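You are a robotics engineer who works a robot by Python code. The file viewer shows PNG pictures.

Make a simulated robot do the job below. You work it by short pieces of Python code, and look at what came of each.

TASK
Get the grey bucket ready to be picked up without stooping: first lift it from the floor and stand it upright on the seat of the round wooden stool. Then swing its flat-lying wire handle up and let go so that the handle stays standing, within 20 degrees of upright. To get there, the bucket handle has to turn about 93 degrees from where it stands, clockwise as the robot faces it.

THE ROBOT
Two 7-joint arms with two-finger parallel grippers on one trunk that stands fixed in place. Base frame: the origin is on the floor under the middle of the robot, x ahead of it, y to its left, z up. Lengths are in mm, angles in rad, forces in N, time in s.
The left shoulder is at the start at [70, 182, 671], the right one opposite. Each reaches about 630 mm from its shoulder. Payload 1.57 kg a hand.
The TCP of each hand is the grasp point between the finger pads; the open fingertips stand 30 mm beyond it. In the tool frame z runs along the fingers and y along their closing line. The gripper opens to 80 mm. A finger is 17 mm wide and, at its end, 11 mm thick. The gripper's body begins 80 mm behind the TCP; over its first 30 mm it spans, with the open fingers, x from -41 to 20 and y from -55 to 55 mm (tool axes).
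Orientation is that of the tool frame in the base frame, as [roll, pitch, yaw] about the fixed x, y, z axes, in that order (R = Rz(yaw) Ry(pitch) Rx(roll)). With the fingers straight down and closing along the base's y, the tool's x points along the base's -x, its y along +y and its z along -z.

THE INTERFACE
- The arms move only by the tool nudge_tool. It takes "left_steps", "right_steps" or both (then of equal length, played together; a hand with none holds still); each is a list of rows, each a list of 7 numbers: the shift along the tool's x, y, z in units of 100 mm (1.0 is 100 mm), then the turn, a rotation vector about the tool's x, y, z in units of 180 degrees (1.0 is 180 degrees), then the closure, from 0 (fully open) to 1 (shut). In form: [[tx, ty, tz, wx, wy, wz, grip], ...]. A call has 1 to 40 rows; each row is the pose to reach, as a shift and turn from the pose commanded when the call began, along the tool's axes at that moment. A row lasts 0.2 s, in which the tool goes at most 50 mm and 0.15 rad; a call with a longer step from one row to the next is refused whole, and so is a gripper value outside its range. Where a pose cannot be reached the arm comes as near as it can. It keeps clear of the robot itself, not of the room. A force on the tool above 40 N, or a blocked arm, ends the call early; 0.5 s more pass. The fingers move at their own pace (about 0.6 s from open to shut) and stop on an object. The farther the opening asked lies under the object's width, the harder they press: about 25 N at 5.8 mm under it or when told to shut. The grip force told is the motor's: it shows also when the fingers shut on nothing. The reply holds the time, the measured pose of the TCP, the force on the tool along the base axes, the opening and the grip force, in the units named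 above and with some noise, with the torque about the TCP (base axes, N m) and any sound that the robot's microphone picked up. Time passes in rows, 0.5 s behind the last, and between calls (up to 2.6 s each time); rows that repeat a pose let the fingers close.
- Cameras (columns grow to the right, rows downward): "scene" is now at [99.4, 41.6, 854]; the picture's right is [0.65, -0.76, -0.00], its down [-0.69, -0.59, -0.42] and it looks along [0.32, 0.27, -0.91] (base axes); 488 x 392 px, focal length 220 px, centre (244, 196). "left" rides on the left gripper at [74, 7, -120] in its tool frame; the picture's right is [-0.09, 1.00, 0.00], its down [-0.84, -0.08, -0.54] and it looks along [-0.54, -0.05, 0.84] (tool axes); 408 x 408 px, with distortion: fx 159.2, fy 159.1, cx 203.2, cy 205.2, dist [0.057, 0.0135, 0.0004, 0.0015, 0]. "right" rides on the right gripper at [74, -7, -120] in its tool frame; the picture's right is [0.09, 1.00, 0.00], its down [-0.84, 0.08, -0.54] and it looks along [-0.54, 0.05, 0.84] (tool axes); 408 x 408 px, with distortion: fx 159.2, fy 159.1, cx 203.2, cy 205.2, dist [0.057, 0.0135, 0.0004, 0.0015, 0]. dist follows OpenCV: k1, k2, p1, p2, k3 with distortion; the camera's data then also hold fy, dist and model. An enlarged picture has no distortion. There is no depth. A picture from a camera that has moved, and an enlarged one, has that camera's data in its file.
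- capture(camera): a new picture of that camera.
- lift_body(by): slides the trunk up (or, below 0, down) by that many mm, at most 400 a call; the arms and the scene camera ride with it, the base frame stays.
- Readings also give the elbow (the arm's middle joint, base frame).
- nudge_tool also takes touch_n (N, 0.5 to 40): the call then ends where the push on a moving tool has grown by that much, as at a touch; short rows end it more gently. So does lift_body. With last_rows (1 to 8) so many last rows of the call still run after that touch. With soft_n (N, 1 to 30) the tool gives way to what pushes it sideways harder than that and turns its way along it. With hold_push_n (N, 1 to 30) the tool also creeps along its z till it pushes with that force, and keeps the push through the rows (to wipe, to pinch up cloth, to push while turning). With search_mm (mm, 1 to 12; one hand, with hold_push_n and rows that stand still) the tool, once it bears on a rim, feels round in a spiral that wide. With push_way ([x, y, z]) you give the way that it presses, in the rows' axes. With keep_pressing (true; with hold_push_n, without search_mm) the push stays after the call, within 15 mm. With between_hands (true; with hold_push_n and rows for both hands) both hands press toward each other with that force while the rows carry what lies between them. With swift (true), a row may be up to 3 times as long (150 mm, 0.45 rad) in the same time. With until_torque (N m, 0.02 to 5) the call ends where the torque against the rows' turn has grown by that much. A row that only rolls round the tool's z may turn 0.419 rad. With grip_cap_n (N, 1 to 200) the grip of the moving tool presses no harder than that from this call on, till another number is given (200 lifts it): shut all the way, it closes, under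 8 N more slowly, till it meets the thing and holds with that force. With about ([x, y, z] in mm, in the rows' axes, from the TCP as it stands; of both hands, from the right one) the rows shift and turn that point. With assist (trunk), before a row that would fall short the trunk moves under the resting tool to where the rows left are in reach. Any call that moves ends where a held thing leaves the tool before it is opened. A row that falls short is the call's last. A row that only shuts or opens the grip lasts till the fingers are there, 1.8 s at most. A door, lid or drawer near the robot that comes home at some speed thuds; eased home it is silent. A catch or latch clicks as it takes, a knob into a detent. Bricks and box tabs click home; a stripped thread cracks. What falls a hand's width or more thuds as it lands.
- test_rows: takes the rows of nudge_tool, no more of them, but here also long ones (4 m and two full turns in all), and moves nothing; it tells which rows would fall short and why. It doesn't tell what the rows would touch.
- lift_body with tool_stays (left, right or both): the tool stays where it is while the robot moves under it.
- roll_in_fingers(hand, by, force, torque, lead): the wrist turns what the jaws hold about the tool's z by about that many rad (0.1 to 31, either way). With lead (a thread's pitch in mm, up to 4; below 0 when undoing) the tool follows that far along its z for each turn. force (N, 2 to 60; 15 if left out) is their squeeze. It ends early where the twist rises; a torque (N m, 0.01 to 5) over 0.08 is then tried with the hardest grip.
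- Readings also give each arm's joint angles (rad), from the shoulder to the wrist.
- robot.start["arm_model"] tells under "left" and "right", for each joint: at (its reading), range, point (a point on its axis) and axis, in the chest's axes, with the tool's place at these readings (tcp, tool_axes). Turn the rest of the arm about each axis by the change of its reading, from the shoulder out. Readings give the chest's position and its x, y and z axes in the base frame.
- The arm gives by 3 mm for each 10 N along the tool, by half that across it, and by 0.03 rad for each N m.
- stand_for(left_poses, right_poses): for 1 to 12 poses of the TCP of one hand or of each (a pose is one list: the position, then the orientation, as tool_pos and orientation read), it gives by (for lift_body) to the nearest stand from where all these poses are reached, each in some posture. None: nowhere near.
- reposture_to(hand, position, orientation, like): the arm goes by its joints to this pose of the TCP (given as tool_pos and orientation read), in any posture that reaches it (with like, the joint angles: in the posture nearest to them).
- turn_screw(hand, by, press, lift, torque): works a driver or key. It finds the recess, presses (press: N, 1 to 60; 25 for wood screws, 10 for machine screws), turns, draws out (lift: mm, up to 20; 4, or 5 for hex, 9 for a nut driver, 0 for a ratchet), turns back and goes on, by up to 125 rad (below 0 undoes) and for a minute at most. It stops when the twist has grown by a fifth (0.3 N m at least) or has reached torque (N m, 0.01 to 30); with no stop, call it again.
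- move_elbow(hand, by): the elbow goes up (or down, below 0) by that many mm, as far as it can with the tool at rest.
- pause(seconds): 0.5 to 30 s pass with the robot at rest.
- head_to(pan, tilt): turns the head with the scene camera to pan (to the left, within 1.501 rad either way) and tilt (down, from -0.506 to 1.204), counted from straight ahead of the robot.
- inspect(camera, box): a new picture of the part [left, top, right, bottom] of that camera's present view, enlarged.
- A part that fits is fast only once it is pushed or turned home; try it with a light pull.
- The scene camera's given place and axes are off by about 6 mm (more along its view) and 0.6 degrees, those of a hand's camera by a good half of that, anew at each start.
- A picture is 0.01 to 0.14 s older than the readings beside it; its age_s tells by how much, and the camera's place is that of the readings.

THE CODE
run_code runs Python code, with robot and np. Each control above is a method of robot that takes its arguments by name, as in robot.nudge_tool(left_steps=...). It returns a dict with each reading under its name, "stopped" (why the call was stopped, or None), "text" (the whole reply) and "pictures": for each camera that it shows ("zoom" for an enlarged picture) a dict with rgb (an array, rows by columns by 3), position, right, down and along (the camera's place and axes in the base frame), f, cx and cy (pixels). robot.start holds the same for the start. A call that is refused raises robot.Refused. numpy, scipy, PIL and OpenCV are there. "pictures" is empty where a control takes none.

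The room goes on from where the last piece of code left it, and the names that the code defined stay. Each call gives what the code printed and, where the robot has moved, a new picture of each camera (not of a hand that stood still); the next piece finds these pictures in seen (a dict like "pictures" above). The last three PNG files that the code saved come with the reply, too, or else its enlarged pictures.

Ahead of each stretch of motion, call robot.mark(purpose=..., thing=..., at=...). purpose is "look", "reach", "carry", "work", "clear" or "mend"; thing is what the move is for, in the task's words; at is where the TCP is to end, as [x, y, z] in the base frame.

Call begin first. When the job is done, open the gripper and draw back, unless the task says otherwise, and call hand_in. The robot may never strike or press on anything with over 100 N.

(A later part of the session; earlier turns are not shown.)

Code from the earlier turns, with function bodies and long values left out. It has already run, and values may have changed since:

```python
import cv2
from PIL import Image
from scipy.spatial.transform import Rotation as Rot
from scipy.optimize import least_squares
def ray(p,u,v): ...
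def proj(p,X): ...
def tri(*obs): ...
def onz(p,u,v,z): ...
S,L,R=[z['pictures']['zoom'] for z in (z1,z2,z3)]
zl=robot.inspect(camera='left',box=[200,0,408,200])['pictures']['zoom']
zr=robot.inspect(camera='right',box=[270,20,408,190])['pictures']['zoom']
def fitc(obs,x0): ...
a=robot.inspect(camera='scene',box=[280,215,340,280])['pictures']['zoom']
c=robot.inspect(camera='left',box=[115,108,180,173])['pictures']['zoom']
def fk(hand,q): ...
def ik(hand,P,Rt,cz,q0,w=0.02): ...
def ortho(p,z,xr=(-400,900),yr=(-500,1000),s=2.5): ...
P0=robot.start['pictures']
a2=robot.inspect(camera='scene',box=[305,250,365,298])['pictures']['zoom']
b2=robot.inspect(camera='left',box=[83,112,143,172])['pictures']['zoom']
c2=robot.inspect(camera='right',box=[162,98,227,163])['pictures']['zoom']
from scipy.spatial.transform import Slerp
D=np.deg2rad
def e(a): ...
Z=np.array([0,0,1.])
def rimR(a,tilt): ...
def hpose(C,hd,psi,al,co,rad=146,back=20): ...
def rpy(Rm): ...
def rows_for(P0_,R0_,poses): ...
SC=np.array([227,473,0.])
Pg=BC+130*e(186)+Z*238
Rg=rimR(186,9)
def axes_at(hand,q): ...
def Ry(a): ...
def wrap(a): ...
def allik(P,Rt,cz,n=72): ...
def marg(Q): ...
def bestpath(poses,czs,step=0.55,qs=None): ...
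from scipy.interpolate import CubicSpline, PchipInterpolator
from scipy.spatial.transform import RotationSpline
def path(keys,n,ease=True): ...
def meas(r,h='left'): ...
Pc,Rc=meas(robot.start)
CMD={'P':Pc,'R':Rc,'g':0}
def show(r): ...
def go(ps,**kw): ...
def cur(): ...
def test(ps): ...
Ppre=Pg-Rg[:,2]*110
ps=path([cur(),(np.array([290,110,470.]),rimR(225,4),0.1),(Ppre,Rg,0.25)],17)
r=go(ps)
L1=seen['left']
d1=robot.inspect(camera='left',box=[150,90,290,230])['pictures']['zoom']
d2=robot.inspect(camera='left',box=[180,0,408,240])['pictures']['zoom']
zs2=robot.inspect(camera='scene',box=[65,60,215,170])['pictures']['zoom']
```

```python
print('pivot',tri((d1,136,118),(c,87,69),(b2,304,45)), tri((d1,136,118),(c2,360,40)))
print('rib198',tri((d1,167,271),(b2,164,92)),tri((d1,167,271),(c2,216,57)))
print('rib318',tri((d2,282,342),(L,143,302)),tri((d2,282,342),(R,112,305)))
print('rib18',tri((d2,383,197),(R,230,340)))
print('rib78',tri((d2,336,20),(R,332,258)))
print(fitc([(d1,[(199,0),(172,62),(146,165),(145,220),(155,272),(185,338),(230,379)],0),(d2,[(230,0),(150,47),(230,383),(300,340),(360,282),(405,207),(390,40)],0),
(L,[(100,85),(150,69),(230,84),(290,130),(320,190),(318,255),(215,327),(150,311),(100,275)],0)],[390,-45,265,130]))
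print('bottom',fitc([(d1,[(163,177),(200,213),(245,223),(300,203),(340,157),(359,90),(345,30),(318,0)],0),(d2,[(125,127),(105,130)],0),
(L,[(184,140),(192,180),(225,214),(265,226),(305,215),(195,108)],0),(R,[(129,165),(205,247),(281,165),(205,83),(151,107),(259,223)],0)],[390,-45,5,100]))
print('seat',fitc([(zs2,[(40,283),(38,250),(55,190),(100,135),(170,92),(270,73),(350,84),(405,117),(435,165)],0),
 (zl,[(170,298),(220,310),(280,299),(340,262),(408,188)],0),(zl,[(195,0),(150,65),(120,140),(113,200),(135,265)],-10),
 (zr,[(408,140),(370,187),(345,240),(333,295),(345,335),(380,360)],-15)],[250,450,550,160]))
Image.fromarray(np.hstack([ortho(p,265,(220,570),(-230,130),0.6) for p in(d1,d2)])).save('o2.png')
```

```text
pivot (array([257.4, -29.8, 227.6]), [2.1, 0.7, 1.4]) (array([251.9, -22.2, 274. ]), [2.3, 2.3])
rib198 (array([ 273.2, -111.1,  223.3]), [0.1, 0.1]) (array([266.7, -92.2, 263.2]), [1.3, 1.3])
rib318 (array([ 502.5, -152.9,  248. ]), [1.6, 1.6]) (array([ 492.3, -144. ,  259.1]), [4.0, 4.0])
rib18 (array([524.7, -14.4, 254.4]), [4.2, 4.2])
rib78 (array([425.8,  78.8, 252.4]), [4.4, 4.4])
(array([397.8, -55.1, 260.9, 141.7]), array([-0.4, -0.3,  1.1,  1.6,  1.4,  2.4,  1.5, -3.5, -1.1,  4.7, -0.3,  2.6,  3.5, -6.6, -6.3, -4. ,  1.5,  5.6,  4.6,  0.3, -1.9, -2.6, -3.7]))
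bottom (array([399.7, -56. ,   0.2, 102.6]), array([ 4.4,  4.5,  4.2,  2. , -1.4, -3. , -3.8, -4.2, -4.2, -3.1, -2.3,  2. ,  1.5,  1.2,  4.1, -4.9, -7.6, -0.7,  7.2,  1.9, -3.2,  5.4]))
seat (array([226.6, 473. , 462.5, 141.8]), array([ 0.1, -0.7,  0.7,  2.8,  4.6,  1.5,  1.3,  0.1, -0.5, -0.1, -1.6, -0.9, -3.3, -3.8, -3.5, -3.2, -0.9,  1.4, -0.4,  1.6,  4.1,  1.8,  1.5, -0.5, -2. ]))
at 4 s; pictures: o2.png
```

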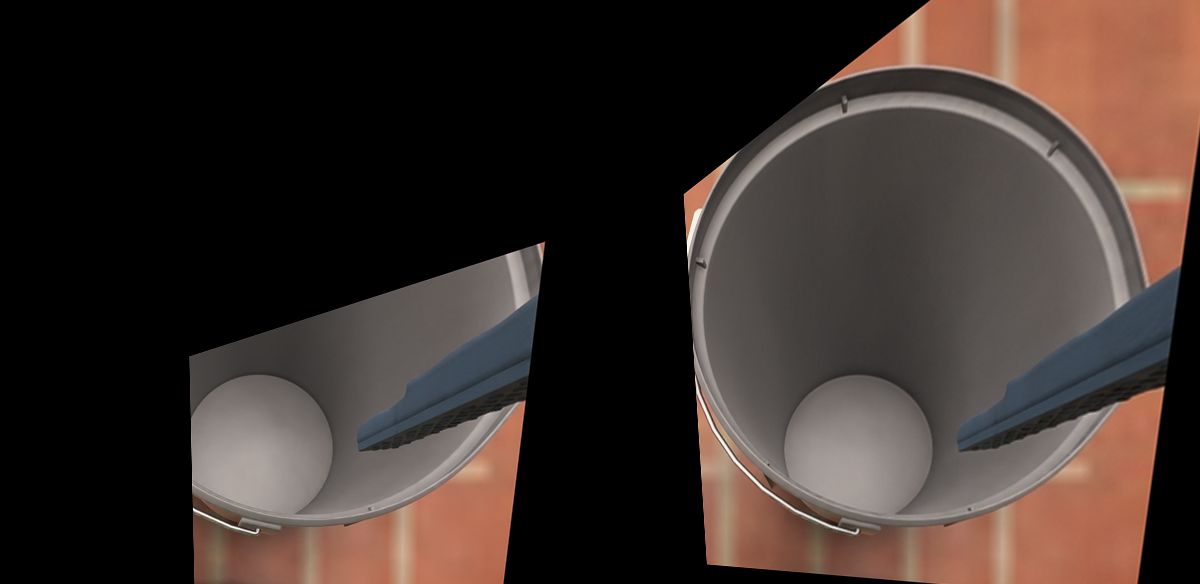

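```python
def corr(p,x):
    M=np.stack([p['right'],p['down'],p['along']],1);M2=M@Rot.from_rotvec(x[3:6]).as_matrix()
    q=dict(p);q.update(position=np.array(p['position'])+M@x[:3],right=M2[:,0],down=M2[:,1],along=M2[:,2]);return q
def floor_matches(pa,pb,xr,yr,s=2.0,w=36):
    A=ortho(pa,0,xr,yr,s);B=ortho(pb,0,xr,yr,s);out=[]
    def isfloor(I):
        I=I.astype(float);return ((I[...,0]>I[...,1]*1.04)&(I[...,0]>110)).mean()>0.995
    ga=cv2.GaussianBlur(A[...,1].astype(np.float32),(0,0),1.2);gb=cv2.GaussianBlur(B[...,1].astype(np.float32),(0,0),1.2)
    for i in range(w+14,A.shape[0]-w-14,30):
        for j in range(w+14,A.shape[1]-w-14,30):
            if not(isfloor(A[i-w:i+w,j-w:j+w]) and isfloor(B[i-w:i+w,j-w:j+w])): continue
            m=cv2.matchTemplate(gb[i-w-14:i+w+14,j-w-14:j+w+14],ga[i-w:i+w,j-w:j+w],cv2.TM_CCOEFF_NORMED)
            _,mx,_,(u,v)=cv2.minMaxLoc(m)
            if mx<0.85 or not(2<u<26 and 2<v<26): continue
            if mx-max(m[v-3,u],m[v+3,u],m[v,u-3],m[v,u+3])<0.025: continue
            du=0.5*(m[v,u-1]-m[v,u+1])/(m[v,u-1]-2*mx+m[v,u+1]);dv=0.5*(m[v-1,u]-m[v+1,u])/(m[v-1,u]-2*mx+m[v+1,u])
            Xa=np.array([xr[1]-i*s,yr[1]-j*s,0]);Xb=Xa-np.array([(v+dv-14)*s,(u+du-14)*s,0])
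            out.append((proj(pa,Xa)[0],proj(pb,Xb)[0],Xa,Xb-Xa))
    return out
FM=[]
for (ca,pa),(cb,pb) in [((0,P0['scene']),(1,P0['left'])),((1,P0['left']),(2,P0['right'])),((0,P0['scene']),(2,P0['right'])),((1,L1),(2,P0['right'])),((1,L1),(1,P0['left']))]:
    o=floor_matches(pa,pb,(0,1200),(-800,900));print(ca,cb,len(o),np.mean([k[3] for k in o],0).round(1) if o else None)
    FM+=[(ca,pa,k[0],cb,pb,k[1]) for k in o[::max(1,len(o)//30)]]
RIM=[(1,d1,[(199,0),(172,62),(146,165),(145,220),(155,272),(185,338),(230,379)]),(1,d2,[(230,0),(150,47),(300,340),(360,282),(405,207),(390,40)]),
(1,L,[(100,85),(150,69),(230,84),(290,130),(320,190),(318,255),(215,327),(150,311)]),(0,S,[(87,180),(95,125),(130,75),(210,45),(290,62),(350,105),(392,170),(260,348),(190,328),(130,280)]),
(2,R,[(205,51),(130,74),(290,78),(335,130),(350,200),(330,275),(280,326),(200,348),(130,325)])]
BOT=[(1,d1,[(163,177),(200,213),(245,223),(300,203),(340,157),(359,90),(345,30),(318,0)]),(1,d2,[(125,127),(105,130)]),(1,L,[(184,140),(192,180),(225,214),(265,226),(305,215),(195,108)]),(2,R,[(129,165),(205,247),(281,165),(205,83),(151,107),(259,223)]),(0,a,[(262,46),(447,232),(400,108),(190,68),(405,335)])]
RIB=[(1,d1,167,271,2),(1,b2,164,92,2),(2,c2,216,57,2),(1,d2,282,342,4),(1,L,143,302,4),(2,R,112,305,4),(1,d2,383,197,5),(2,R,230,340,5),(1,d2,336,20,0),(2,R,332,258,0),(0,S,268,61,5),(0,S,380,167,4),(0,S,135,77,0)]
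PIV=[(1,d1,136,118),(1,c,87,69),(1,b2,304,45),(2,c2,360,40),(0,a,205,299)]
SEAT=[(0,zs2,[(38,250),(55,190),(100,135),(170,92),(270,73),(350,84),(405,117),(435,165)],-3),(1,zl,[(170,298),(220,310),(280,299),(340,262),(408,188)],-3),(1,zl,[(195,0),(150,65),(120,140),(113,200),(135,265)],-20),(2,zr,[(408,140),(370,187),(345,240),(333,295),(345,335)],-24)]
def ba(x):
    cams=[x[0:6],x[6:12],x[12:18]];cx,cy,zr_,Rr,rb,th,rr,zb=x[18:26];pv=x[26:29];st=x[29:33];out=[];cache={}
    def C(i,p):
        if id(p) not in cache: cache[id(p)]=corr(p,cams[i])
        return cache[id(p)]
    for i,(s,a_) in enumerate([(5,0.5),(3,0.3),(3,0.3)]): out+=list(cams[i][:3]/s)+list(cams[i][3:]/D(a_))
    for ca,pa,ua,cb,pb,ub in FM: out+=list((onz(C(ca,pa),*ua,0)-onz(C(cb,pb),*ub,0))[:2]/3)
    for i,p,pts in RIM: out+=[(np.hypot(*(onz(C(i,p),u,v,zr_)[:2]-[cx,cy]))-Rr)/1.5 for u,v in pts]
    for i,p,pts in BOT: out+=[(np.hypot(*(onz(C(i,p),u,v,4)[:2]-[cx,cy]))-rb)/2 for u,v in pts]
    for i,p,u,v,k in RIB: out+=list((onz(C(i,p),u,v,zb)[:2]-[cx,cy]-rr*e(th+60*k)[:2])/2.5)
    for i,p,u,v in PIV: out+=list((onz(C(i,p),u,v,pv[2])-pv)[:2]/1.0)
    for i,p,pts,dz in SEAT: out+=[(np.hypot(*(onz(C(i,p),u,v,st[2]+dz)[:2]-st[:2]))-st[3])/3 for u,v in pts]
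    return np.array(out)
x0=np.r_[np.zeros(18),397,-55,265,138,100,78,130,255,255,-22,255,227,473,462,142]
sol=least_squares(ba,x0,loss='soft_l1',x_scale=np.r_[np.tile([1,1,1,.002,.002,.002],3),np.ones(15)])
X=sol.x;print(X[:18].reshape(3,6).round(4));print(X[18:].round(1),np.sqrt(np.mean(sol.fun**2)))
CAM={'scene':X[0:6],'left':X[6:12],'right':X[12:18]}
P,Rm=meas(r)
tips=np.array([P+Rm@np.array([sx*8.5,sy*30,30]) for sy in(-1,1) for sx in(1,-1)])
print(proj(d1,tips).round(1),proj(corr(d1,CAM['left']),tips).round(1))
```

```text
0 1 26 [-13.4  -2.7   0. ]
1 2 13 [-2.5  5.9  0. ]
0 2 14 [-14.    3.3   0. ]
1 2 1 [-0.4  7.9  0. ]
1 1 0 None
[[-2.898  -2.4921 11.6818 -0.0153 -0.0023  0.0054]
 [ 1.3287 -2.238   0.9986  0.0038 -0.0044 -0.0012]
 [-1.8608 -1.689   7.2883  0.0046 -0.0038 -0.0036]]
[394.7 -55.7 259.5 138.9 101.4  77.5 134.  252.8 253.8 -24.6 242.4 226.1 479.  449.7 142.5] 0.8845531492908383
[[ 74.4 260.8]
 [ 82.9 303.1]
 [246.8 246. ]
 [246.2 289.9]] [[ 72.4 268.5]
 [ 81.1 310.7]
 [245.7 253.9]
 [245.2 297.7]]
at 4 s; pictures: none, as the robot has not moved
```

```python
TIPUV=np.array([(63,268),(70,308),(238,254),(237,296)])
def ba2(x): return np.r_[ba(x),((proj(corr(d1,x[6:12]),tips)-TIPUV)/[1,4]).ravel()]
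sol=least_squares(ba2,X,loss='soft_l1',x_scale=np.r_[np.tile([1,1,1,.002,.002,.002],3),np.ones(15)])
X=sol.x;print(X[:18].reshape(3,6).round(4));print(X[18:].round(1),np.sqrt(np.mean(sol.fun**2)))
CAM={'scene':X[0:6],'left':X[6:12],'right':X[12:18]}
cov=np.linalg.inv(sol.jac.T@sol.jac);print(np.sqrt(np.diag(cov))[18:].round(1))
cl=lambda p:corr(p,CAM['left']);cs=lambda p:corr(p,CAM['scene']);cr=lambda p:corr(p,CAM['right'])
BC=np.array([X[18],X[19],0])
def pol(P_): v=P_-BC;return np.round([np.hypot(v[0],v[1]),np.degrees(np.arctan2(v[1],v[0]))%360,v[2]],1)
for n,o in dict(gn=[(cs(S),92,98),(cl(L),330,186),(cr(R),357,219)],gf=[(cs(S),154,51),(cl(L),329,261),(cr(R),323,295)],ribbot=[(cs(a2),154,258),(cl(d1),145,241)],lug=[(cl(d1),143,155),(cl(b2),268,55),(cs(a),238,311),(cr(c2),335,42)]).items():
    t_=tri(*o);print(n,t_,pol(t_[0]))
print(pol(X[26:29]))
```

```text
[[-2.3598 -3.0665 12.2163 -0.0157 -0.0027 -0.0002]
 [ 4.5833 -2.2436  1.7991  0.0032 -0.005  -0.0072]
 [-1.8272  0.0267  8.2905  0.004  -0.0019 -0.0088]]
[397.2 -55.5 258.8 139.  101.2  77.8 134.2 251.8 256.2 -25.  239.7 225.8 481.  447.3 142.8] 0.9377175136310548
[0.9 1.2 1.5 0.6 0.5 0.4 1.1 1.8 0.8 1.1 3.  2.1 2.8 3.3 1.4]
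gn (array([387.6,  96.8, 234.9]), [0.9, 0.6, 0.8]) [152.6  93.6 234.9]
gf (array([471. ,  79.3, 235.8]), [1.3, 1.3, 1.2]) [153.7  61.3 235.8]
ribbot (array([266.1, -98.7, 198.4]), [0.5, 0.5]) [138.  198.2 198.4]
lug (array([258.2, -38. , 253.3]), [0.8, 0.1, 0.8, 0.3]) [140.1 172.8 253.3]
[144.3 167.8 239.7]
at 4 s; pictures: none, as the robot has not moved
```

```python
Rg=rimR(186,13);Pg=BC+127.7*e(186)+Z*219
ps=path([cur(),(Pg-Rg[:,2]*45,Rg,0.25),(Pg,Rg,0.25)],6)
t_=robot.test_rows(left_steps=rows_for(CMD['P'],CMD['R'],ps))['text'];print(t_)
if t_.startswith('every'):
    robot.mark(purpose='reach',thing='grey bucket',at=list(Pg))
    r=go(ps+[(Pg,Rg,1.0)])
    robot.inspect(camera='left',box=[130,110,290,270])
```

```text
every row is in reach
None {'t': 6.8, 'left_tool_pos': [271.0, -67.6, 217.6], 'left_orientation': [2.931, 0.004, 1.676], 'left_force': [-0.9, -1.2, 0.7], 'left_wrist_torque': [-0.17, 0.57, 0.0], 'left_grip_width': 15.3, 'left_grasp_force': 25.4, 'left_joint angles': [0.873, -0.298, -2.077, 1.035, 0.827, -1.103, 0.29], 'left_elbow': [218.5, 99.8, 530.4], 'chest position': [1.3, -0.5, 671.0]}
left joints allow a turn about the tool's z of: [0.524, -1.571]
err [ 0.8  1.3 -1.4] [-0.006  0.016  0.   ]
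at 7 s; pictures: scene, left, 025_zoom.png
```

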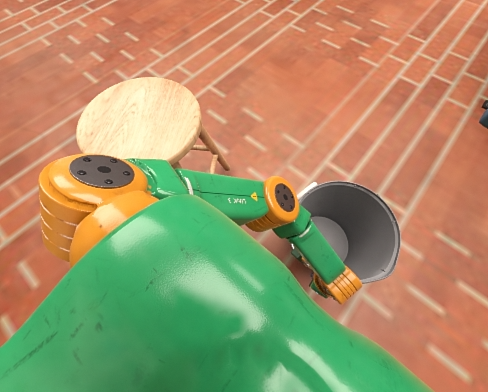

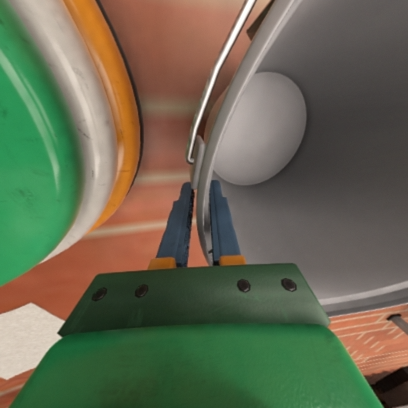

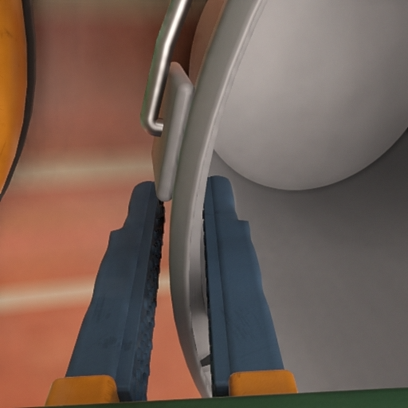

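```python
Lg=seen['left'];Sg=seen['scene'];rgsp=r
sg=robot.inspect(camera='scene',box=[275,170,415,300])['pictures']['zoom']
for cz in (1020,1050,1070):
  for hd,psi in ((190,90),(195,90),(195,85),(200,85)):
        ps=[hpose(np.array([226,481,687.]),hd,psi,0,0,back=100)]+[hpose(np.array([226,481,687.]),hd,psi,al,al,back=30) for al in np.linspace(0,90,7)]
        m,pa=bestpath(ps,[cz]*8);print(cz,hd,psi,round(m,2),None if pa is None else pa[0].round(1))
robot.mark(purpose='carry',thing='grey bucket',at=[290,370,667])
r=robot.lift_body(by=350);show(r)
```

```text
1020 190 90 0.27 [ -0.5  -0.1  -0.    1.5  -1.6  -1.7   0.6 -17.1 157.1 820.2]
1020 195 90 0.22 [ -0.4  -0.2   0.1   1.4  -1.6  -1.8   0.6   6.4 143.5 813.5]
1020 195 85 0.24 [ -0.5  -0.1  -0.    1.5  -1.6  -1.8   0.6 -14.3 151.7 819.7]
1020 200 85 0.2 [ -0.4  -0.2   0.    1.4  -1.6  -1.8   0.6  10.3 138.1 813.4]
1050 190 90 0.28 [ -0.4  -0.1   0.    1.2  -1.6  -1.7   0.8   4.9 158.  841.8]
1050 195 90 0.23 [ -0.3  -0.2   0.1   1.1  -1.6  -1.8   0.7  28.8 146.6 837.3]
1050 195 85 0.25 [ -0.4  -0.1  -0.    1.2  -1.6  -1.8   0.8   8.  152.2 841.6]
1050 200 85 0.21 [ -0.3  -0.2   0.1   1.1  -1.6  -1.8   0.8  33.1 141.  837.5]
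1070 190 90 0.29 [ -0.3  -0.1   0.    1.   -1.5  -1.7   0.9  24.6 159.1 856.5]
1070 195 90 0.24 [ -0.2  -0.2   0.1   0.9  -1.6  -1.7   0.9  49.6 149.8 853.8]
1070 195 85 0.26 [ -0.3  -0.1   0.    1.   -1.6  -1.7   0.9  28.1 153.1 856.5]
1070 200 85 0.22 [ -0.2  -0.2   0.1   0.9  -1.6  -1.8   0.9  54.7 144.1 854.3]
None {'t': 11.7, 'left_tool_pos': [270.3, -69.8, 569.8], 'left_orientation': [2.914, 0.001, 1.674], 'left_force': [-0.5, 0.1, -4.0], 'left_wrist_torque': [-0.15, 0.6, -0.03], 'left_grip_width': 15.3, 'left_grasp_force': 24.8, 'left_joint angles': [0.874, -0.304, -2.089, 1.052, 0.806, -1.119, 0.321], 'left_elbow': [219.5, 99.3, 881.6], 'chest position': [2.7, -0.2, 1020.3]}
at 12 s; pictures: scene, right, left, 027_zoom.png
```

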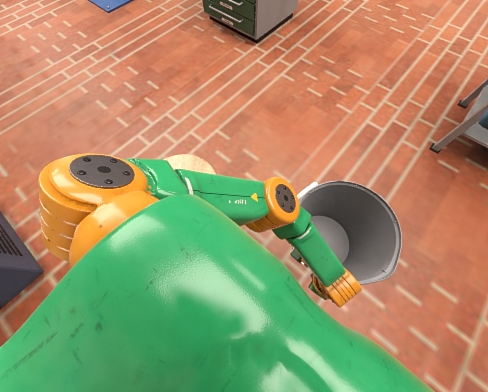

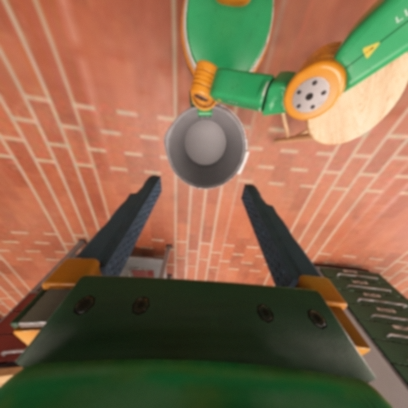

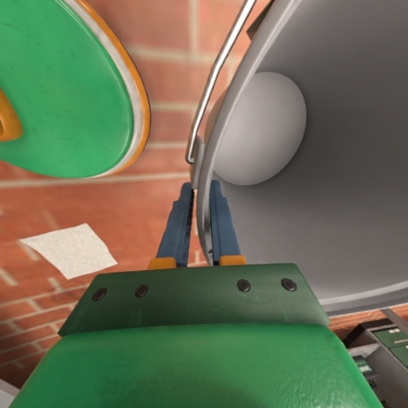

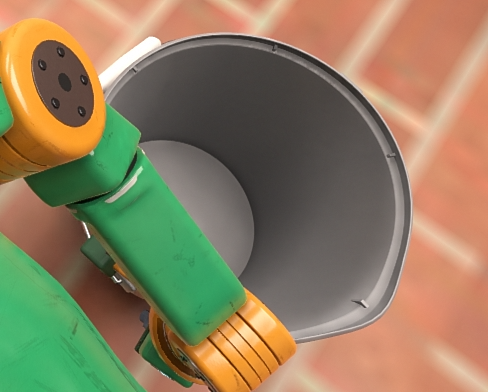

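```python
CMD['P']=CMD['P']+Z*350
rl=r;L2=seen['left'];R2=seen['right'];S2=seen['scene']
s2=robot.inspect(camera='scene',box=[275,170,415,300])['pictures']['zoom']
r2=robot.inspect(camera='right',box=[150,90,260,200])['pictures']['zoom']
l2=robot.inspect(camera='left',box=[170,50,320,200])['pictures']['zoom']
```

```text
at 12 s; pictures: 030_zoom.png, 031_zoom.png, 032_zoom.png
```

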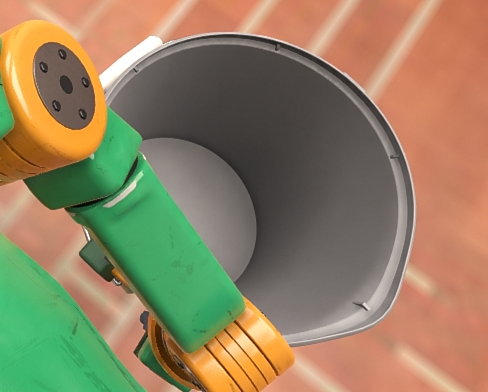

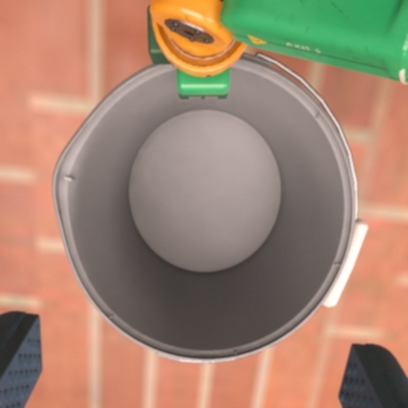

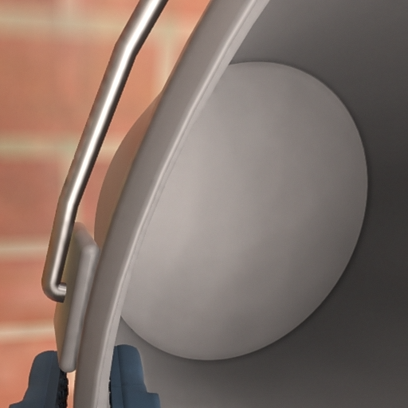

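```python
def inb(p,u,v,O,Rb,z):
    o,d=ray(p,u,v);o=Rb.T@(o-O);d=Rb.T@d;return o+d*(z-o[2])/d[2]
PV=np.array([0,144.3,239.7])   # bucket axes: x to the handle, y to the near pivot
def fitb(rim,bot,rib,piv,O0,hd0):
    def mk(x): return x[:3],Rot.from_rotvec([x[3],x[4],0]).as_matrix()@Rot.from_rotvec([0,0,x[5]]).as_matrix()
    def res(x):
        O,Rb=mk(x);out=[]
        for p,pts in rim: out+=[np.hypot(*inb(p,u,v,O,Rb,258.8)[:2])-139 for u,v in pts]
        for p,pts in bot: out+=[np.hypot(*inb(p,u,v,O,Rb,4)[:2])-101.2 for u,v in pts]
        for p,u,v,k in rib: out+=list((inb(p,u,v,O,Rb,251.8)-134.2*e(60*k))[:2]/2)
        for p,u,v in piv: out+=list((inb(p,u,v,O,Rb,PV[2])-PV)[:2])
        return out
    s=least_squares(res,np.r_[O0,0,0,D(hd0)],loss='soft_l1',x_scale=[1,1,1,.005,.005,.005]);print(s.x[:3].round(1),np.degrees(s.x[3:]).round(2),np.sqrt(np.mean(s.fun**2)).round(2))
    return mk(s.x)
Ob,Rb=fitb([(cs(s2),[(110,98),(160,45),(225,32),(300,48),(360,90),(400,150),(315,344)]),(cr(r2),[(150,66),(110,92),(310,96),(345,155),(356,215),(325,296),(280,341),(200,363),(140,343)])],
 [(cs(s2),[(160,138),(210,151),(245,187),(257,230),(243,275)]),(cr(r2),[(205,110),(129,191),(205,272),(281,191),(151,134),(259,248)]),(cl(l2),[(255,62),(310,76),(352,120),(368,185),(345,270),(290,333),(210,360),(160,349),(123,318)])],
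 [(cs(s2),278,46,5),(cs(s2),394,157,4),(cr(r2),110,316,4),(cr(r2),234,353,5),(cr(r2),336,264,0)],[(cl(l2),52,293)],[420,-55,355],78)
Pm,Rm=meas(rl)
Rbt=Rm.T@Rb;Obt=Rm.T@(Ob-Pm);print(Obt)
print('sag',Pm-CMD['P'],Rot.from_matrix(CMD['R'].T@Rm).as_rotvec())
def toolfor(O,hd):
    Rt=Rot.from_rotvec([0,0,D(hd)]).as_matrix()@Rbt.T;return np.array(O)-Rt@Obt,Rt,1.0
print(toolfor([226,481,447],190))
zr2=robot.inspect(camera='right',box=[265,20,408,163])['pictures']['zoom']
im=zr2['rgb'].copy()
for q in proj(cr(zr2),np.array([X[29:32]+X[32]*e(t) for t in range(0,360,4)])): cv2.circle(im,tuple(int(round(v)) for v in q),1,(0,0,255),-1)
Image.fromarray(cv2.resize(im,None,fx=2,fy=2)).save('o.png')
```

```text
[425.6 -54.4 363. ] [ 0.22 -5.92 78.55] 1.33
[ -0.45502488 105.33930705 236.63710858]
sag [ 0.10013158 -0.92072348  0.8       ] [-0.00069909 -0.00131585  0.00125181]
(array([288.23515943, 362.4308048 , 668.72466867]), array([[-0.88824394, -0.4551562 , -0.06209294],
       [-0.45933625,  0.88171141,  0.10768098],
       [ 0.00573639,  0.12416852, -0.99224456]]), 1.0)
at 12 s; pictures: o.png
```

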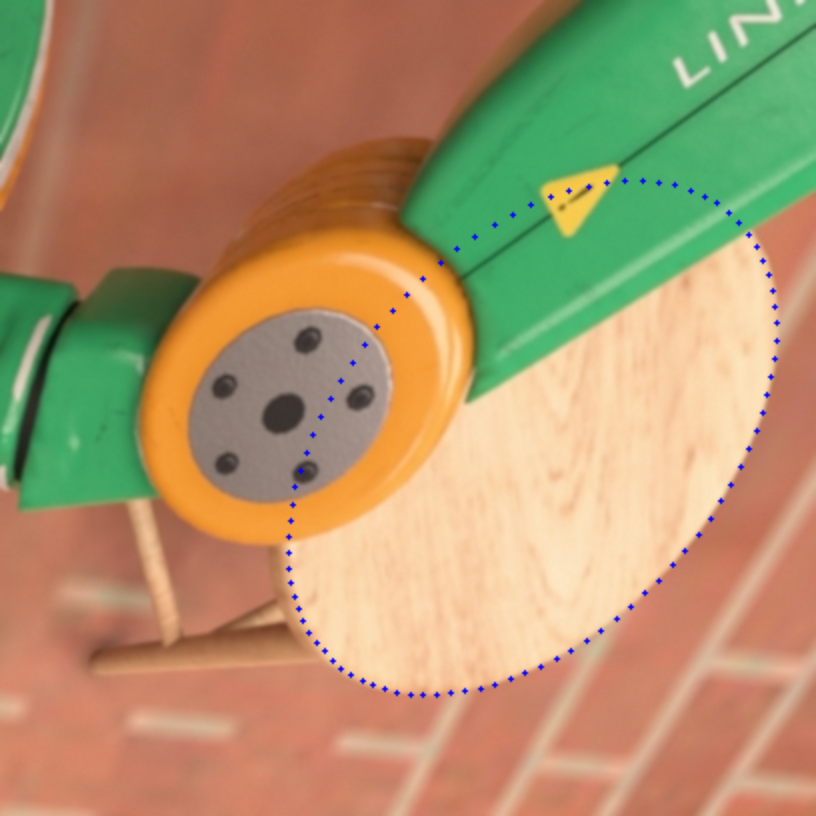

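```python
HD=192
ps=path([cur(),toolfor([425,90,470],105),toolfor([370,290,525],148),toolfor([250,455,503],186),toolfor([226,481,467],HD)],24)
for P_,R_,g in ps[::2]:
    O=P_+R_@Obt;print(P_.round(),O.round(),round(np.hypot(*(O[:2]-[226,481]))),round(np.degrees(np.arccos((R_@Rbt)[2,2])),1))
t_=robot.test_rows(left_steps=rows_for(CMD['P'],CMD['R'],ps+[toolfor([226,481,435],HD)]))['text'];print(t_)
if t_.startswith('every'):
    robot.mark(purpose='carry',thing='grey bucket',at=list(toolfor([226,481,447],HD)[0]))
    r=go(ps)
```

```text
[272. -65. 575.] [426. -47. 367.] 564 5.6
[285. -40. 614.] [429.  -4. 402.] 525 3.8
[302.  -5. 665.] [428.  54. 446.] 472 1.3
[317.  29. 703.] [423. 108. 480.] 422 0.5
[328.  62. 725.] [416. 159. 501.] 374 1.0
[335.  97. 737.] [404. 209. 513.] 325 0.8
[338. 136. 743.] [385. 260. 521.] 272 0.3
[335. 181. 750.] [357. 313. 528.] 213 0.1
[328. 232. 755.] [322. 366. 534.] 150 0.2
[317. 284. 750.] [285. 414. 529.] 90 0.1
[304. 331. 726.] [251. 454. 504.] 36 0.0
[294. 361. 694.] [229. 478. 472.] 4 0.0
every row is in reach
None {'t': 17.2, 'left_tool_pos': [294.1, 364.9, 688.1], 'left_orientation': [3.035, 0.007, -2.632], 'left_force': [0.3, 0.9, -5.3], 'left_wrist_torque': [-0.48, -0.4, -0.01], 'left_grip_width': 15.3, 'left_grasp_force': 25.3, 'left_joint angles': [1.014, 1.37, -1.491, 1.728, 1.297, -1.21, 0.939], 'left_elbow': [124.3, 392.0, 989.7], 'chest position': [3.0, 2.6, 1021.8]}
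left joints allow a turn about the tool's z of: [3.84, -2.094]
err [ 1.8  0.2 -0.6] [-0.009 -0.02  -0.003]
at 17 s; pictures: scene, left
```

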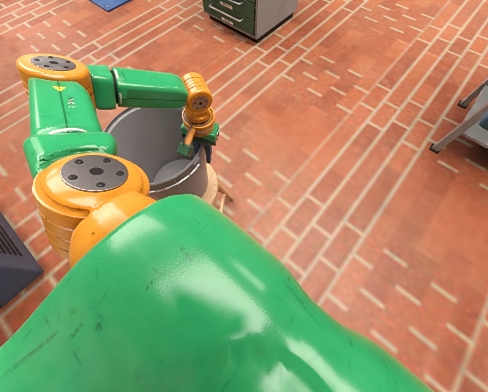

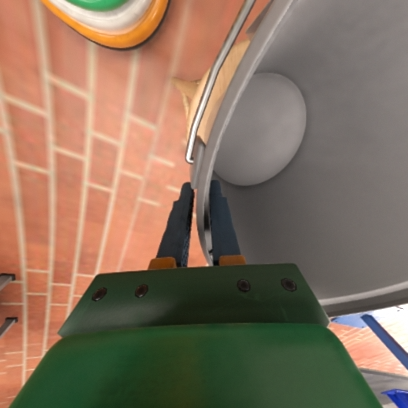

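```python
def overlay(p,pts_cols,k=2):
    im=cv2.resize(np.ascontiguousarray(p['rgb']),None,fx=k,fy=k,interpolation=cv2.INTER_CUBIC)
    for pts,col in pts_cols:
        pts=np.atleast_2d(pts);pts=pts[(pts-p['position'])@p['along']>20]
        for q in proj(p,pts):
            if np.abs(q).max()<3000: cv2.circle(im,tuple(int(round(v*k)) for v in q),1,col,-1)
    return im
seat=np.array([X[29:32]+X[32]*e(t) for t in range(0,360,4)])
def bpts(O,Rb): return np.array([O+Rb@(rr*e(t)+Z*z) for rr,z in((139,258.8),(101.2,4)) for t in range(0,360,4)])
Pm,Rm=meas(r);O=Pm+Rm@Obt;Rb=Rm@Rbt;print(O,Rb[:,2])
pl=robot.inspect(camera='left',box=[140,20,320,200])['pictures']['zoom']
pr=robot.inspect(camera='right',box=[268,20,408,160])['pictures']['zoom']
Image.fromarray(np.hstack([overlay(cl(pl),[(seat,(0,0,255)),(bpts(O,Rb),(255,0,0))]),overlay(cr(pr),[(seat,(0,0,255)),(bpts(O,Rb),(255,0,0))])])).save('o.png')
```

```text
[232.48993041 479.29775344 464.02177449] [-0.01984791  0.00941153  0.99975871]
at 17 s; pictures: o.png
```

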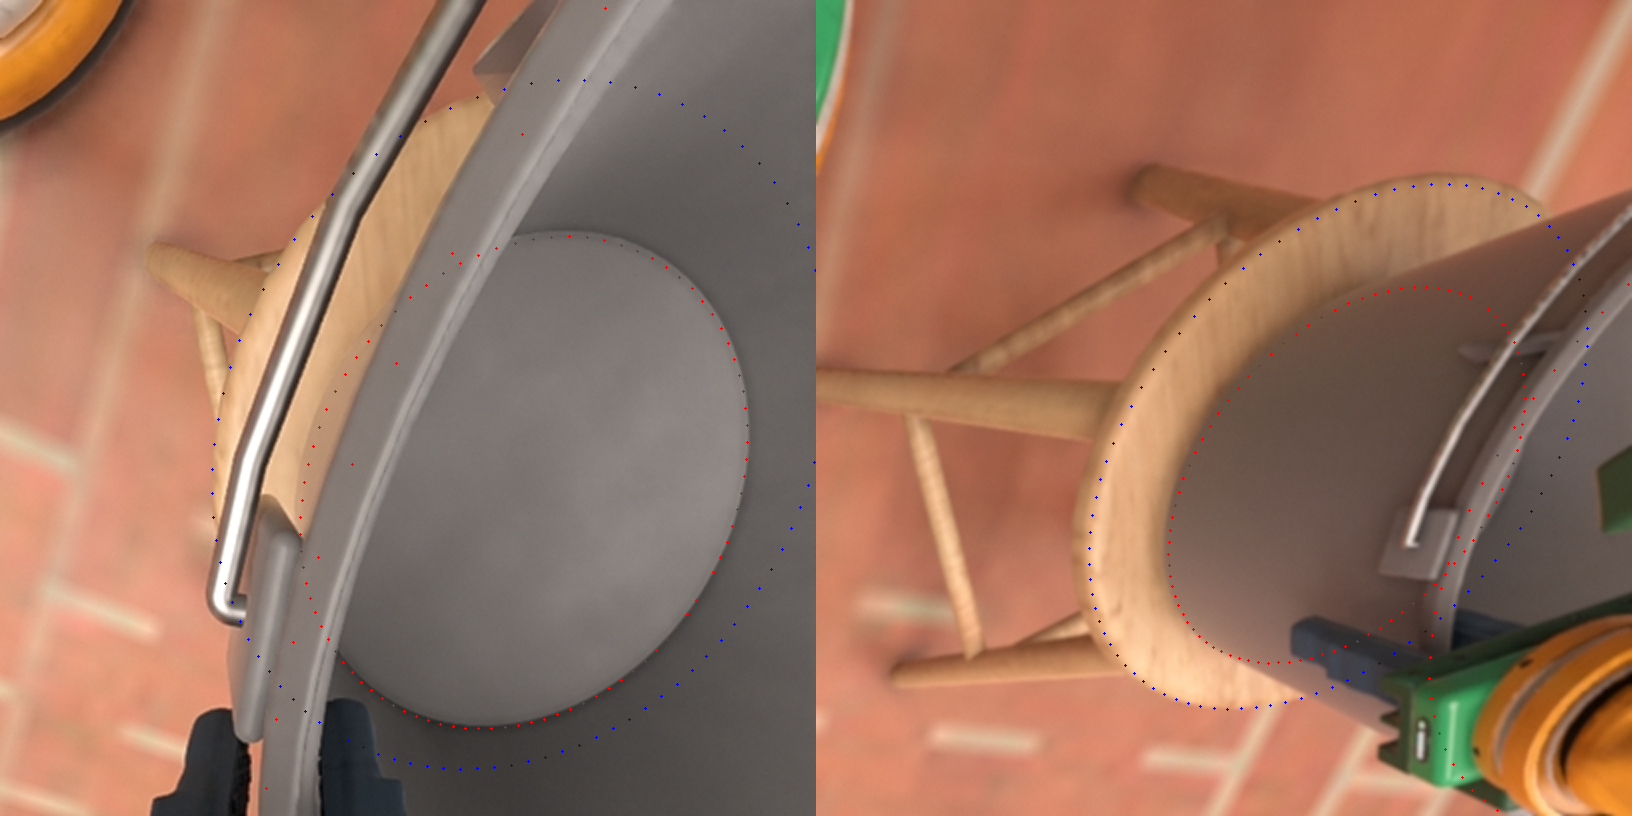

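```python
ps=path([cur(),toolfor([223,482,437],HD)],8,ease=False)
robot.mark(purpose='carry',thing='grey bucket',at=list(toolfor([224,482,447],HD)[0]))
r=go(ps,touch_n=3.0)
Pm,Rm=meas(r);O=Pm+Rm@Obt;Rb=Rm@Rbt;print(O,Rb[:,2])
```

```text
stopped in row 7 (left hand): the force on the tool changed by as much as was asked; the commanded pose now lies on the row's line, as far along as the tool got {'t': 19.1, 'left_tool_pos': [292.7, 364.4, 668.2], 'left_orientation': [3.016, -0.007, -2.633], 'left_force': [0.0, 0.0, -4.2], 'left_wrist_torque': [-0.42, -0.32, -0.02], 'left_grip_width': 15.3, 'left_grasp_force': 25.3, 'left_joint angles': [0.969, 1.311, -1.51, 1.653, 1.276, -1.171, 0.939], 'left_elbow': [133.8, 386.7, 980.6], 'chest position': [2.6, 2.7, 1021.8]}
left joints allow a turn about the tool's z of: [3.84, -2.094]
stopped in row 7 (left hand): the force on the tool changed by as much as was asked; the commanded pose now lies on the row's line, as far along as the tool got
err [ 3.4 -1.3  9.5] [ 0.     0.002 -0.004]
[226.41786491 481.03826504 446.62407281] [ 0.00163966 -0.00034614  0.9999986 ]
at 19 s; pictures: scene, left
```

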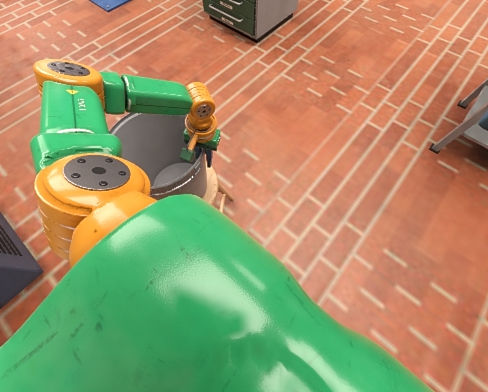

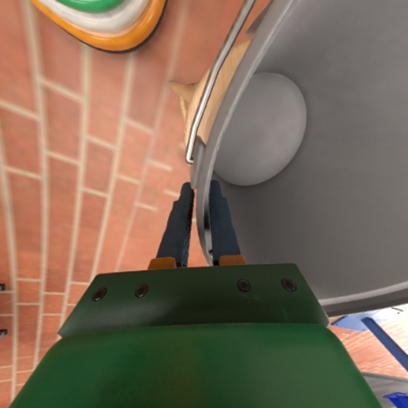

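```python
OB=np.array([226.4,481,446.]);HD=np.degrees(np.arctan2(Rb[1,0],Rb[0,0]))%360;print(HD)
CMD['R']=ps[-1][1];CMD['P']=ps[-1][0]+(toolfor([226,481,467],192)[0]-ps[-1][0])*9.5/30
def handpts(P_,R_,g):
    w=max(80*(1-g),16)/2;pts=[]
    for z in np.linspace(-80,30,12):
        th=11+(30-z)*0.1
        pts+=[(sx*8.5,sy*(w+t),z) for sx in(-1,1) for sy in(-1,1) for t in(0,th)]
    pts+=[(x,y,z) for x in(-45,-10,25) for y in(-58,-30,0,30,58) for z in(-80,-110,-160,-210)]+[(100,y,-110) for y in(-20,30)]
    return P_+np.array(pts)@R_.T
def clear(P_,R_,g):
    v=handpts(P_,R_,g)-OB;return np.hypot(np.maximum(np.hypot(v[:,0],v[:,1])-148,0),np.maximum(v[:,2]-259,0)).min()
PC=OB+Z*239.7
Ph,Rh=hpose(PC,HD,90,-2,-2,rad=157,back=105)
Pa,Ra=CMD['P']-Z*1,CMD['R'];G=0.45
sl=Slerp([0,1],Rot.from_matrix([Ra,Rh]))
ps=[(Pa,Ra,1.0),(Pa,Ra,G)]+path([(Pa,Ra,G),(Pa-Ra[:,2]*45,Ra,G),(Pa-Ra[:,2]*85,sl(0.01).as_matrix(),G),(np.array([270,335,785.]),sl(0.14).as_matrix(),G),(np.array([165,325,755.]),sl(0.6).as_matrix(),G),(Ph,Rh,G)],21)
for p_ in ps: print(p_[0].round(),round(clear(*p_),1))
test(ps+[hpose(PC,HD,90,al,al,rad=150,back=30)+(G,) for al in np.linspace(-2,92,10)]+[hpose(PC,HD,90,90,90,rad=200,back=110)+(G,)])
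```

```text
191.79506778633154
[290. 365. 667.] 0.0
[290. 365. 667.] 0.0
[291. 365. 673.] 0.0
[291. 363. 690.] 0.0
[294. 360. 717.] 0.0
[296. 357. 748.] 16.3
[288. 348. 771.] 34.7
[273. 337. 784.] 45.8
[256. 327. 791.] 51.1
[240. 321. 793.] 51.1
[224. 318. 791.] 47.7
[210. 317. 786.] 41.4
[196. 318. 779.] 32.9
[182. 321. 770.] 23.0
[169. 324. 759.] 12.7
[157. 327. 748.] 5.8
[145. 331. 736.] 2.7
[134. 334. 724.] 4.3
[122. 337. 712.] 6.8
[112. 341. 700.] 10.3
[102. 344. 689.] 13.9
[ 96. 345. 683.] 16.3
[ 94. 346. 680.] 17.3
left hand would fall short: row 26, 27, 28, 29, 30, 31, 32, 33, 34 (row 26: joint 3, 6 at its end (1 is at the shoulder); short by 14.0 mm and 0.087 rad; the last pose is in reach with the trunk moved by -50.0 mm; with assist the robot looks for a place from which the rows are in reach)
at 19 s; pictures: scene
```

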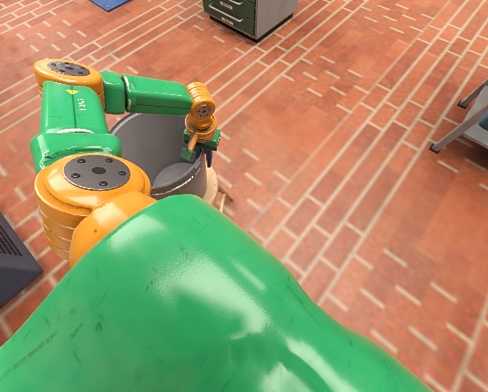

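```python
qn=np.array(r['left_joint angles']);CZ=1021.5
def sim(ps,q,pr=True):
    for i,(P_,R_,g) in enumerate(ps):
        q,ep,er,pts=ik('left',P_,R_,CZ,q)
        if pr and (i%2==0 or ep>1): print(i,q.round(2),pts[3].round(),pts[5].round(),round(ep,1))
    return q
swing=[hpose(PC,HD,90,al,al,rad=150,back=30)+(G,) for al in np.linspace(-2,92,10)]+[hpose(PC,HD,90,90,90,rad=200,back=110)+(G,)]
sim(ps+swing,qn)
for pp_ in (ps[5],ps[-1],swing[0],swing[4],swing[9]):
    Q,E=allik(pp_[0],pp_[1],CZ,n=24);k=Q[:,5]<0;print(np.c_[Q[k].round(2),E[k].round()]);print()
```

```text
0 [ 0.96  1.31 -1.51  1.64  1.28 -1.16  0.93] [135. 387. 979.] [304. 343. 876.] 0.0
2 [ 0.98  1.32 -1.51  1.66  1.29 -1.18  0.93] [133. 388. 981.] [304. 342. 882.] 0.0
4 [ 1.07  1.39 -1.44  1.77  1.33 -1.34  0.94] [125. 392. 995.] [308. 338. 926.] 0.0
6 [ 1.19  1.41 -1.37  1.95  1.35 -1.61  1.04] [ 124.  394. 1006.] [307. 311. 976.] 0.0
8 [ 1.23  1.33 -1.39  2.21  1.28 -1.89  1.33] [ 141.  388. 1001.] [287. 248. 983.] 0.0
10 [ 1.42  1.2  -1.74  2.35  1.28 -2.01  1.6 ] [ 167.  377. 1004.] [264. 204. 963.] 0.0
12 [ 1.51  1.03 -2.07  2.39  1.27 -2.01  1.86] [ 198.  359. 1003.] [241. 176. 927.] 0.0
14 [ 1.39  0.85 -2.25  2.33  1.24 -2.01  2.07] [223. 334. 981.] [218. 159. 879.] 0.0
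16 [ 1.22  0.67 -2.36  2.16  1.24 -2.01  2.2 ] [235. 304. 944.] [195. 146. 823.] 0.0
18 [ 1.01  0.5  -2.43  1.9   1.27 -2.01  2.25] [230. 274. 903.] [171. 139. 762.] 0.0
20 [ 0.81  0.36 -2.48  1.56  1.3  -2.01  2.2 ] [209. 246. 864.] [147. 139. 703.] 0.0
22 [ 0.72  0.3  -2.5   1.4   1.3  -2.01  2.15] [196. 234. 850.] [137. 141. 680.] 0.0
24 [ 0.82  0.62 -2.57  1.63  1.09 -1.97  1.95] [192. 299. 882.] [130. 216. 708.] 0.0
25 [ 0.92  0.7  -2.57  1.75  1.09 -2.01  1.76] [198. 313. 901.] [143. 220. 729.] 7.4
26 [ 1.03  0.77 -2.57  1.8   1.09 -2.01  1.5 ] [203. 324. 920.] [166. 228. 745.] 21.1
27 [ 1.14  0.81 -2.57  1.82  1.1  -2.01  1.22] [207. 332. 939.] [191. 237. 760.] 33.8
28 [ 1.25  0.85 -2.57  1.81  1.08 -2.01  0.92] [210. 338. 956.] [219. 246. 775.] 44.0
29 [ 1.36  0.87 -2.57  1.78  1.06 -2.01  0.6 ] [213. 341. 972.] [246. 254. 791.] 49.9
30 [ 1.45  0.88 -2.57  1.74  1.03 -2.01  0.28] [216. 341. 985.] [272. 261. 807.] 50.0
31 [ 1.52  0.86 -2.57  1.69  1.   -2.01 -0.01] [221. 339. 995.] [294. 265. 821.] 44.2
32 [ 1.55  0.83 -2.57  1.64  0.98 -2.01 -0.28] [ 227.  334. 1000.] [311. 266. 828.] 33.4
33 [ 1.96  0.42 -2.57  2.12  1.68 -2.01  0.14] [ 266.  260. 1082.] [290. 134. 925.] 41.5
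[[   0.2     1.02   -0.07    1.83    0.97   -1.94    0.75  115.    366.    912.  ]
 [   0.29    1.21   -0.31    1.83    1.15   -1.75    0.86  114.    383.    948.  ]
 [   0.71    1.38   -0.89    1.83    1.31   -1.55    0.93  119.    393.    987.  ]
 [   1.86    1.39   -2.19    1.83    1.45   -1.34    0.97  129.    393.   1025.  ]
 [   2.1     0.09    2.49    1.83   -2.31   -0.52   -0.69  266.    214.   1115.  ]
 [   1.97   -0.06    2.32    1.83   -1.99   -0.7    -0.9   278.    185.   1091.  ]
 [   1.81   -0.18    2.13    1.83   -1.77   -0.9    -0.99  285.    160.   1061.  ]
 [   1.62   -0.27    1.92    1.83   -1.61   -1.12   -1.02  286.    143.   1025.  ]
 [   1.42   -0.32    1.69    1.83   -1.46   -1.33   -1.01  282.    134.    986.  ]
 [   1.21   -0.32    1.46    1.83   -1.31   -1.54   -0.97  271.    134.    948.  ]
 [   1.     -0.28    1.23    1.83   -1.16   -1.75   -0.9   256.    143.    912.  ]
 [   0.82   -0.19    1.02    1.83   -0.98   -1.93   -0.79  237.    159.    881.  ]
 [  -0.82    1.92    0.33    1.83    1.6    -1.13    0.98  144.    384.   1061.  ]
 [  -0.73    2.11    0.08    1.83    1.77   -0.91    0.95  163.    367.   1092.  ]
 [  -0.73    2.31   -0.09    1.83    1.98   -0.71    0.86  185.    344.   1115.  ]
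 [  -0.77    2.51   -0.23    1.83    2.29   -0.53    0.66  207.    314.   1130.  ]]

[[ -0.48  -0.07  -0.09   1.4   -1.5   -1.84   0.7  -10.   163.   818.  ]
 [ -0.44  -0.39   0.33   1.4   -1.89  -1.5    0.74   2.   104.   828.  ]
 [ -0.48  -0.24   0.11   1.4   -1.7   -1.67   0.71  -8.   133.   822.  ]]

[[ -0.51   0.06   0.08   1.42  -1.4   -1.64   0.69 -17.   196.   821.  ]
 [ -0.51   0.22  -0.12   1.42  -1.2   -1.81   0.74 -14.   227.   824.  ]
 [ -0.47   0.38  -0.34   1.42  -0.98  -1.97   0.82  -4.   256.   829.  ]
 [  0.71   0.56  -2.51   1.42   1.06  -1.92   2.05 181.   286.   864.  ]
 [  0.68  -0.36   2.45   1.42   2.35  -0.93   1.92 188.   117.   848.  ]
 [ -0.32  -0.39   0.74   1.42  -2.    -1.13   0.76  21.   113.   819.  ]
 [ -0.42  -0.25   0.5    1.42  -1.79  -1.29   0.7    1.   137.   818.  ]
 [ -0.48  -0.1    0.29   1.42  -1.59  -1.47   0.68 -12.   166.   819.  ]]

[[ -0.59   0.05   0.16   2.03  -1.43  -1.66  -0.57 -33.   196.   829.  ]
 [ -0.61   0.26   0.01   2.03  -1.29  -1.88  -0.52 -32.   239.   836.  ]
 [ -0.46  -0.36   0.48   2.03  -1.68  -1.2   -0.58  -4.   115.   826.  ]
 [ -0.54  -0.16   0.31   2.03  -1.56  -1.43  -0.59 -24.   154.   825.  ]]

[[ -0.05   0.14   0.18   1.85  -1.43  -1.64  -1.87  82.   216.   805.  ]
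 [ -0.07   0.34   0.02   1.85  -1.28  -1.85  -1.82  79.   255.   815.  ]
 [  1.48  -0.39   2.42   1.85   2.14  -0.8   -0.13 275.   111.   986.  ]
 [  0.22  -0.4    0.73   1.85  -1.91  -1.    -1.8  131.   110.   823.  ]
 [  0.09  -0.24   0.53   1.85  -1.74  -1.21  -1.86 109.   141.   809.  ]
 [  0.01  -0.05   0.35   1.85  -1.58  -1.42  -1.88  93.   178.   803.  ]]
at 19 s; pictures: none, as the robot has not moved
```

```python
def dirR(az,pitch):   # fingers along az, pitched down; camera on their left
    z=e(az)*np.cos(D(pitch))-Z*np.sin(D(pitch));x=e(az+90);return np.stack([x,np.cross(z,x),z],1)
def mk(az1,p1,P1,az2,p2,P2,n=24):
    R1=dirR(az1,p1);s_=Slerp([0,1],Rot.from_matrix([Ra,R1]))
    return [(Pa,Ra,G)]+path([(Pa,Ra,G),(Pa-Ra[:,2]*45,Ra,G),(Pa-Ra[:,2]*85,s_(0.03).as_matrix(),G),(np.array(P1,float),R1,G),(np.array(P2,float),dirR(az2,p2),G),(Ph,Rh,G)],n)
for args in [(90,45,(260,345,770),85,15,(160,325,735)),(80,45,(260,345,770),75,15,(170,325,745)),(90,60,(220,310,750),80,25,(140,315,690)),(100,70,(220,300,740),85,40,(130,300,670)),(70,45,(270,350,770),65,12,(190,335,750)),(90,60,(200,330,765),70,25,(115,335,700))]:
    pp_=mk(*args);q=sim(pp_,qn,False);print(args,q.round(2),round(min(clear(*p_) for p_ in pp_[6:]),1));test(pp_+swing)
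```

```text
(90, 45, (260, 345, 770), 85, 15, (160, 325, 735)) [ 0.74  0.27 -2.56  1.4   1.35 -1.96  2.16] 0.0
left hand would fall short: row 18, 19, 20, 21, 22, 28, 29, 30, 31, 32, 33, 34, 35, 36 (row 18: joint 3, 6 at its end (1 is at the shoulder); short by 15.0 mm and 0.07 rad; the last pose is in reach with the trunk moved by -50.0 mm; with assist the robot looks for a place from which the rows are in reach)
(80, 45, (260, 345, 770), 75, 15, (170, 325, 745)) [ 0.74  0.28 -2.55  1.4   1.35 -1.97  2.16] 0.0
left hand would fall short: row 16, 17, 18, 19, 20, 21, 22, 23, 24, 25, 26, 28, 29, 30, 31, 32, 33, 34, 35, 36 (row 16: joint 3, 6 at its end (1 is at the shoulder); short by 13.0 mm and 0.07 rad; the last pose is in reach with the trunk moved by -50.0 mm; with assist the robot looks for a place from which the rows are in reach)
(90, 60, (220, 310, 750), 80, 25, (140, 315, 690)) [ 0.72  0.3  -2.51  1.4   1.31 -2.    2.15] 0.0
left hand would fall short: row 12, 13, 17, 18, 19, 20, 28, 29, 30, 31, 32, 33, 34, 35, 36 (row 12: joint 4 at its end (1 is at the shoulder); short by 6.0 mm and 0.035 rad; the last pose is in reach with the trunk moved by -50.0 mm; with assist the robot looks for a place from which the rows are in reach)
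(100, 70, (220, 300, 740), 85, 40, (130, 300, 670)) [ 0.72  0.3  -2.5   1.4   1.3  -2.01  2.15] 5.4
left hand would fall short: row 11, 28, 29, 30, 31, 32, 33, 34, 35, 36 (row 11: joint 4 at its end (1 is at the shoulder); short by 10.0 mm and 0.035 rad; the last pose is in reach with the trunk moved by -50.0 mm; with assist the robot looks for a place from which the rows are in reach)
(70, 45, (270, 350, 770), 65, 12, (190, 335, 750)) [-0.45  0.08 -0.3   1.4  -1.3  -2.01  0.73] 0.0
left hand would fall short: row 15, 16, 17, 18, 19, 20, 21, 22, 23, 24, 25, 26, 27, 28, 29, 30, 31, 32, 33, 34, 35, 36 (row 15: joint 3, 4, 6 at its end (1 is at the shoulder); short by 7.0 mm and 0.052 rad; the last pose is in reach with the trunk moved by -50.0 mm; with assist the robot looks for a place from which the rows are in reach)
(90, 60, (200, 330, 765), 70, 25, (115, 335, 700)) [ 0.72  0.3  -2.51  1.4   1.31 -2.    2.15] 1.3
left hand would fall short: row 10, 11, 12, 13, 14, 15, 16, 17, 18, 19, 20, 21, 28, 29, 30, 31, 32, 33, 34, 35, 36 (row 10: joint 4 at its end (1 is at the shoulder); short by 4.0 mm and 0.017 rad; the last pose is in reach with the trunk moved by -50.0 mm; with assist the robot looks for a place from which the rows are in reach)
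at 19 s; pictures: scene
```

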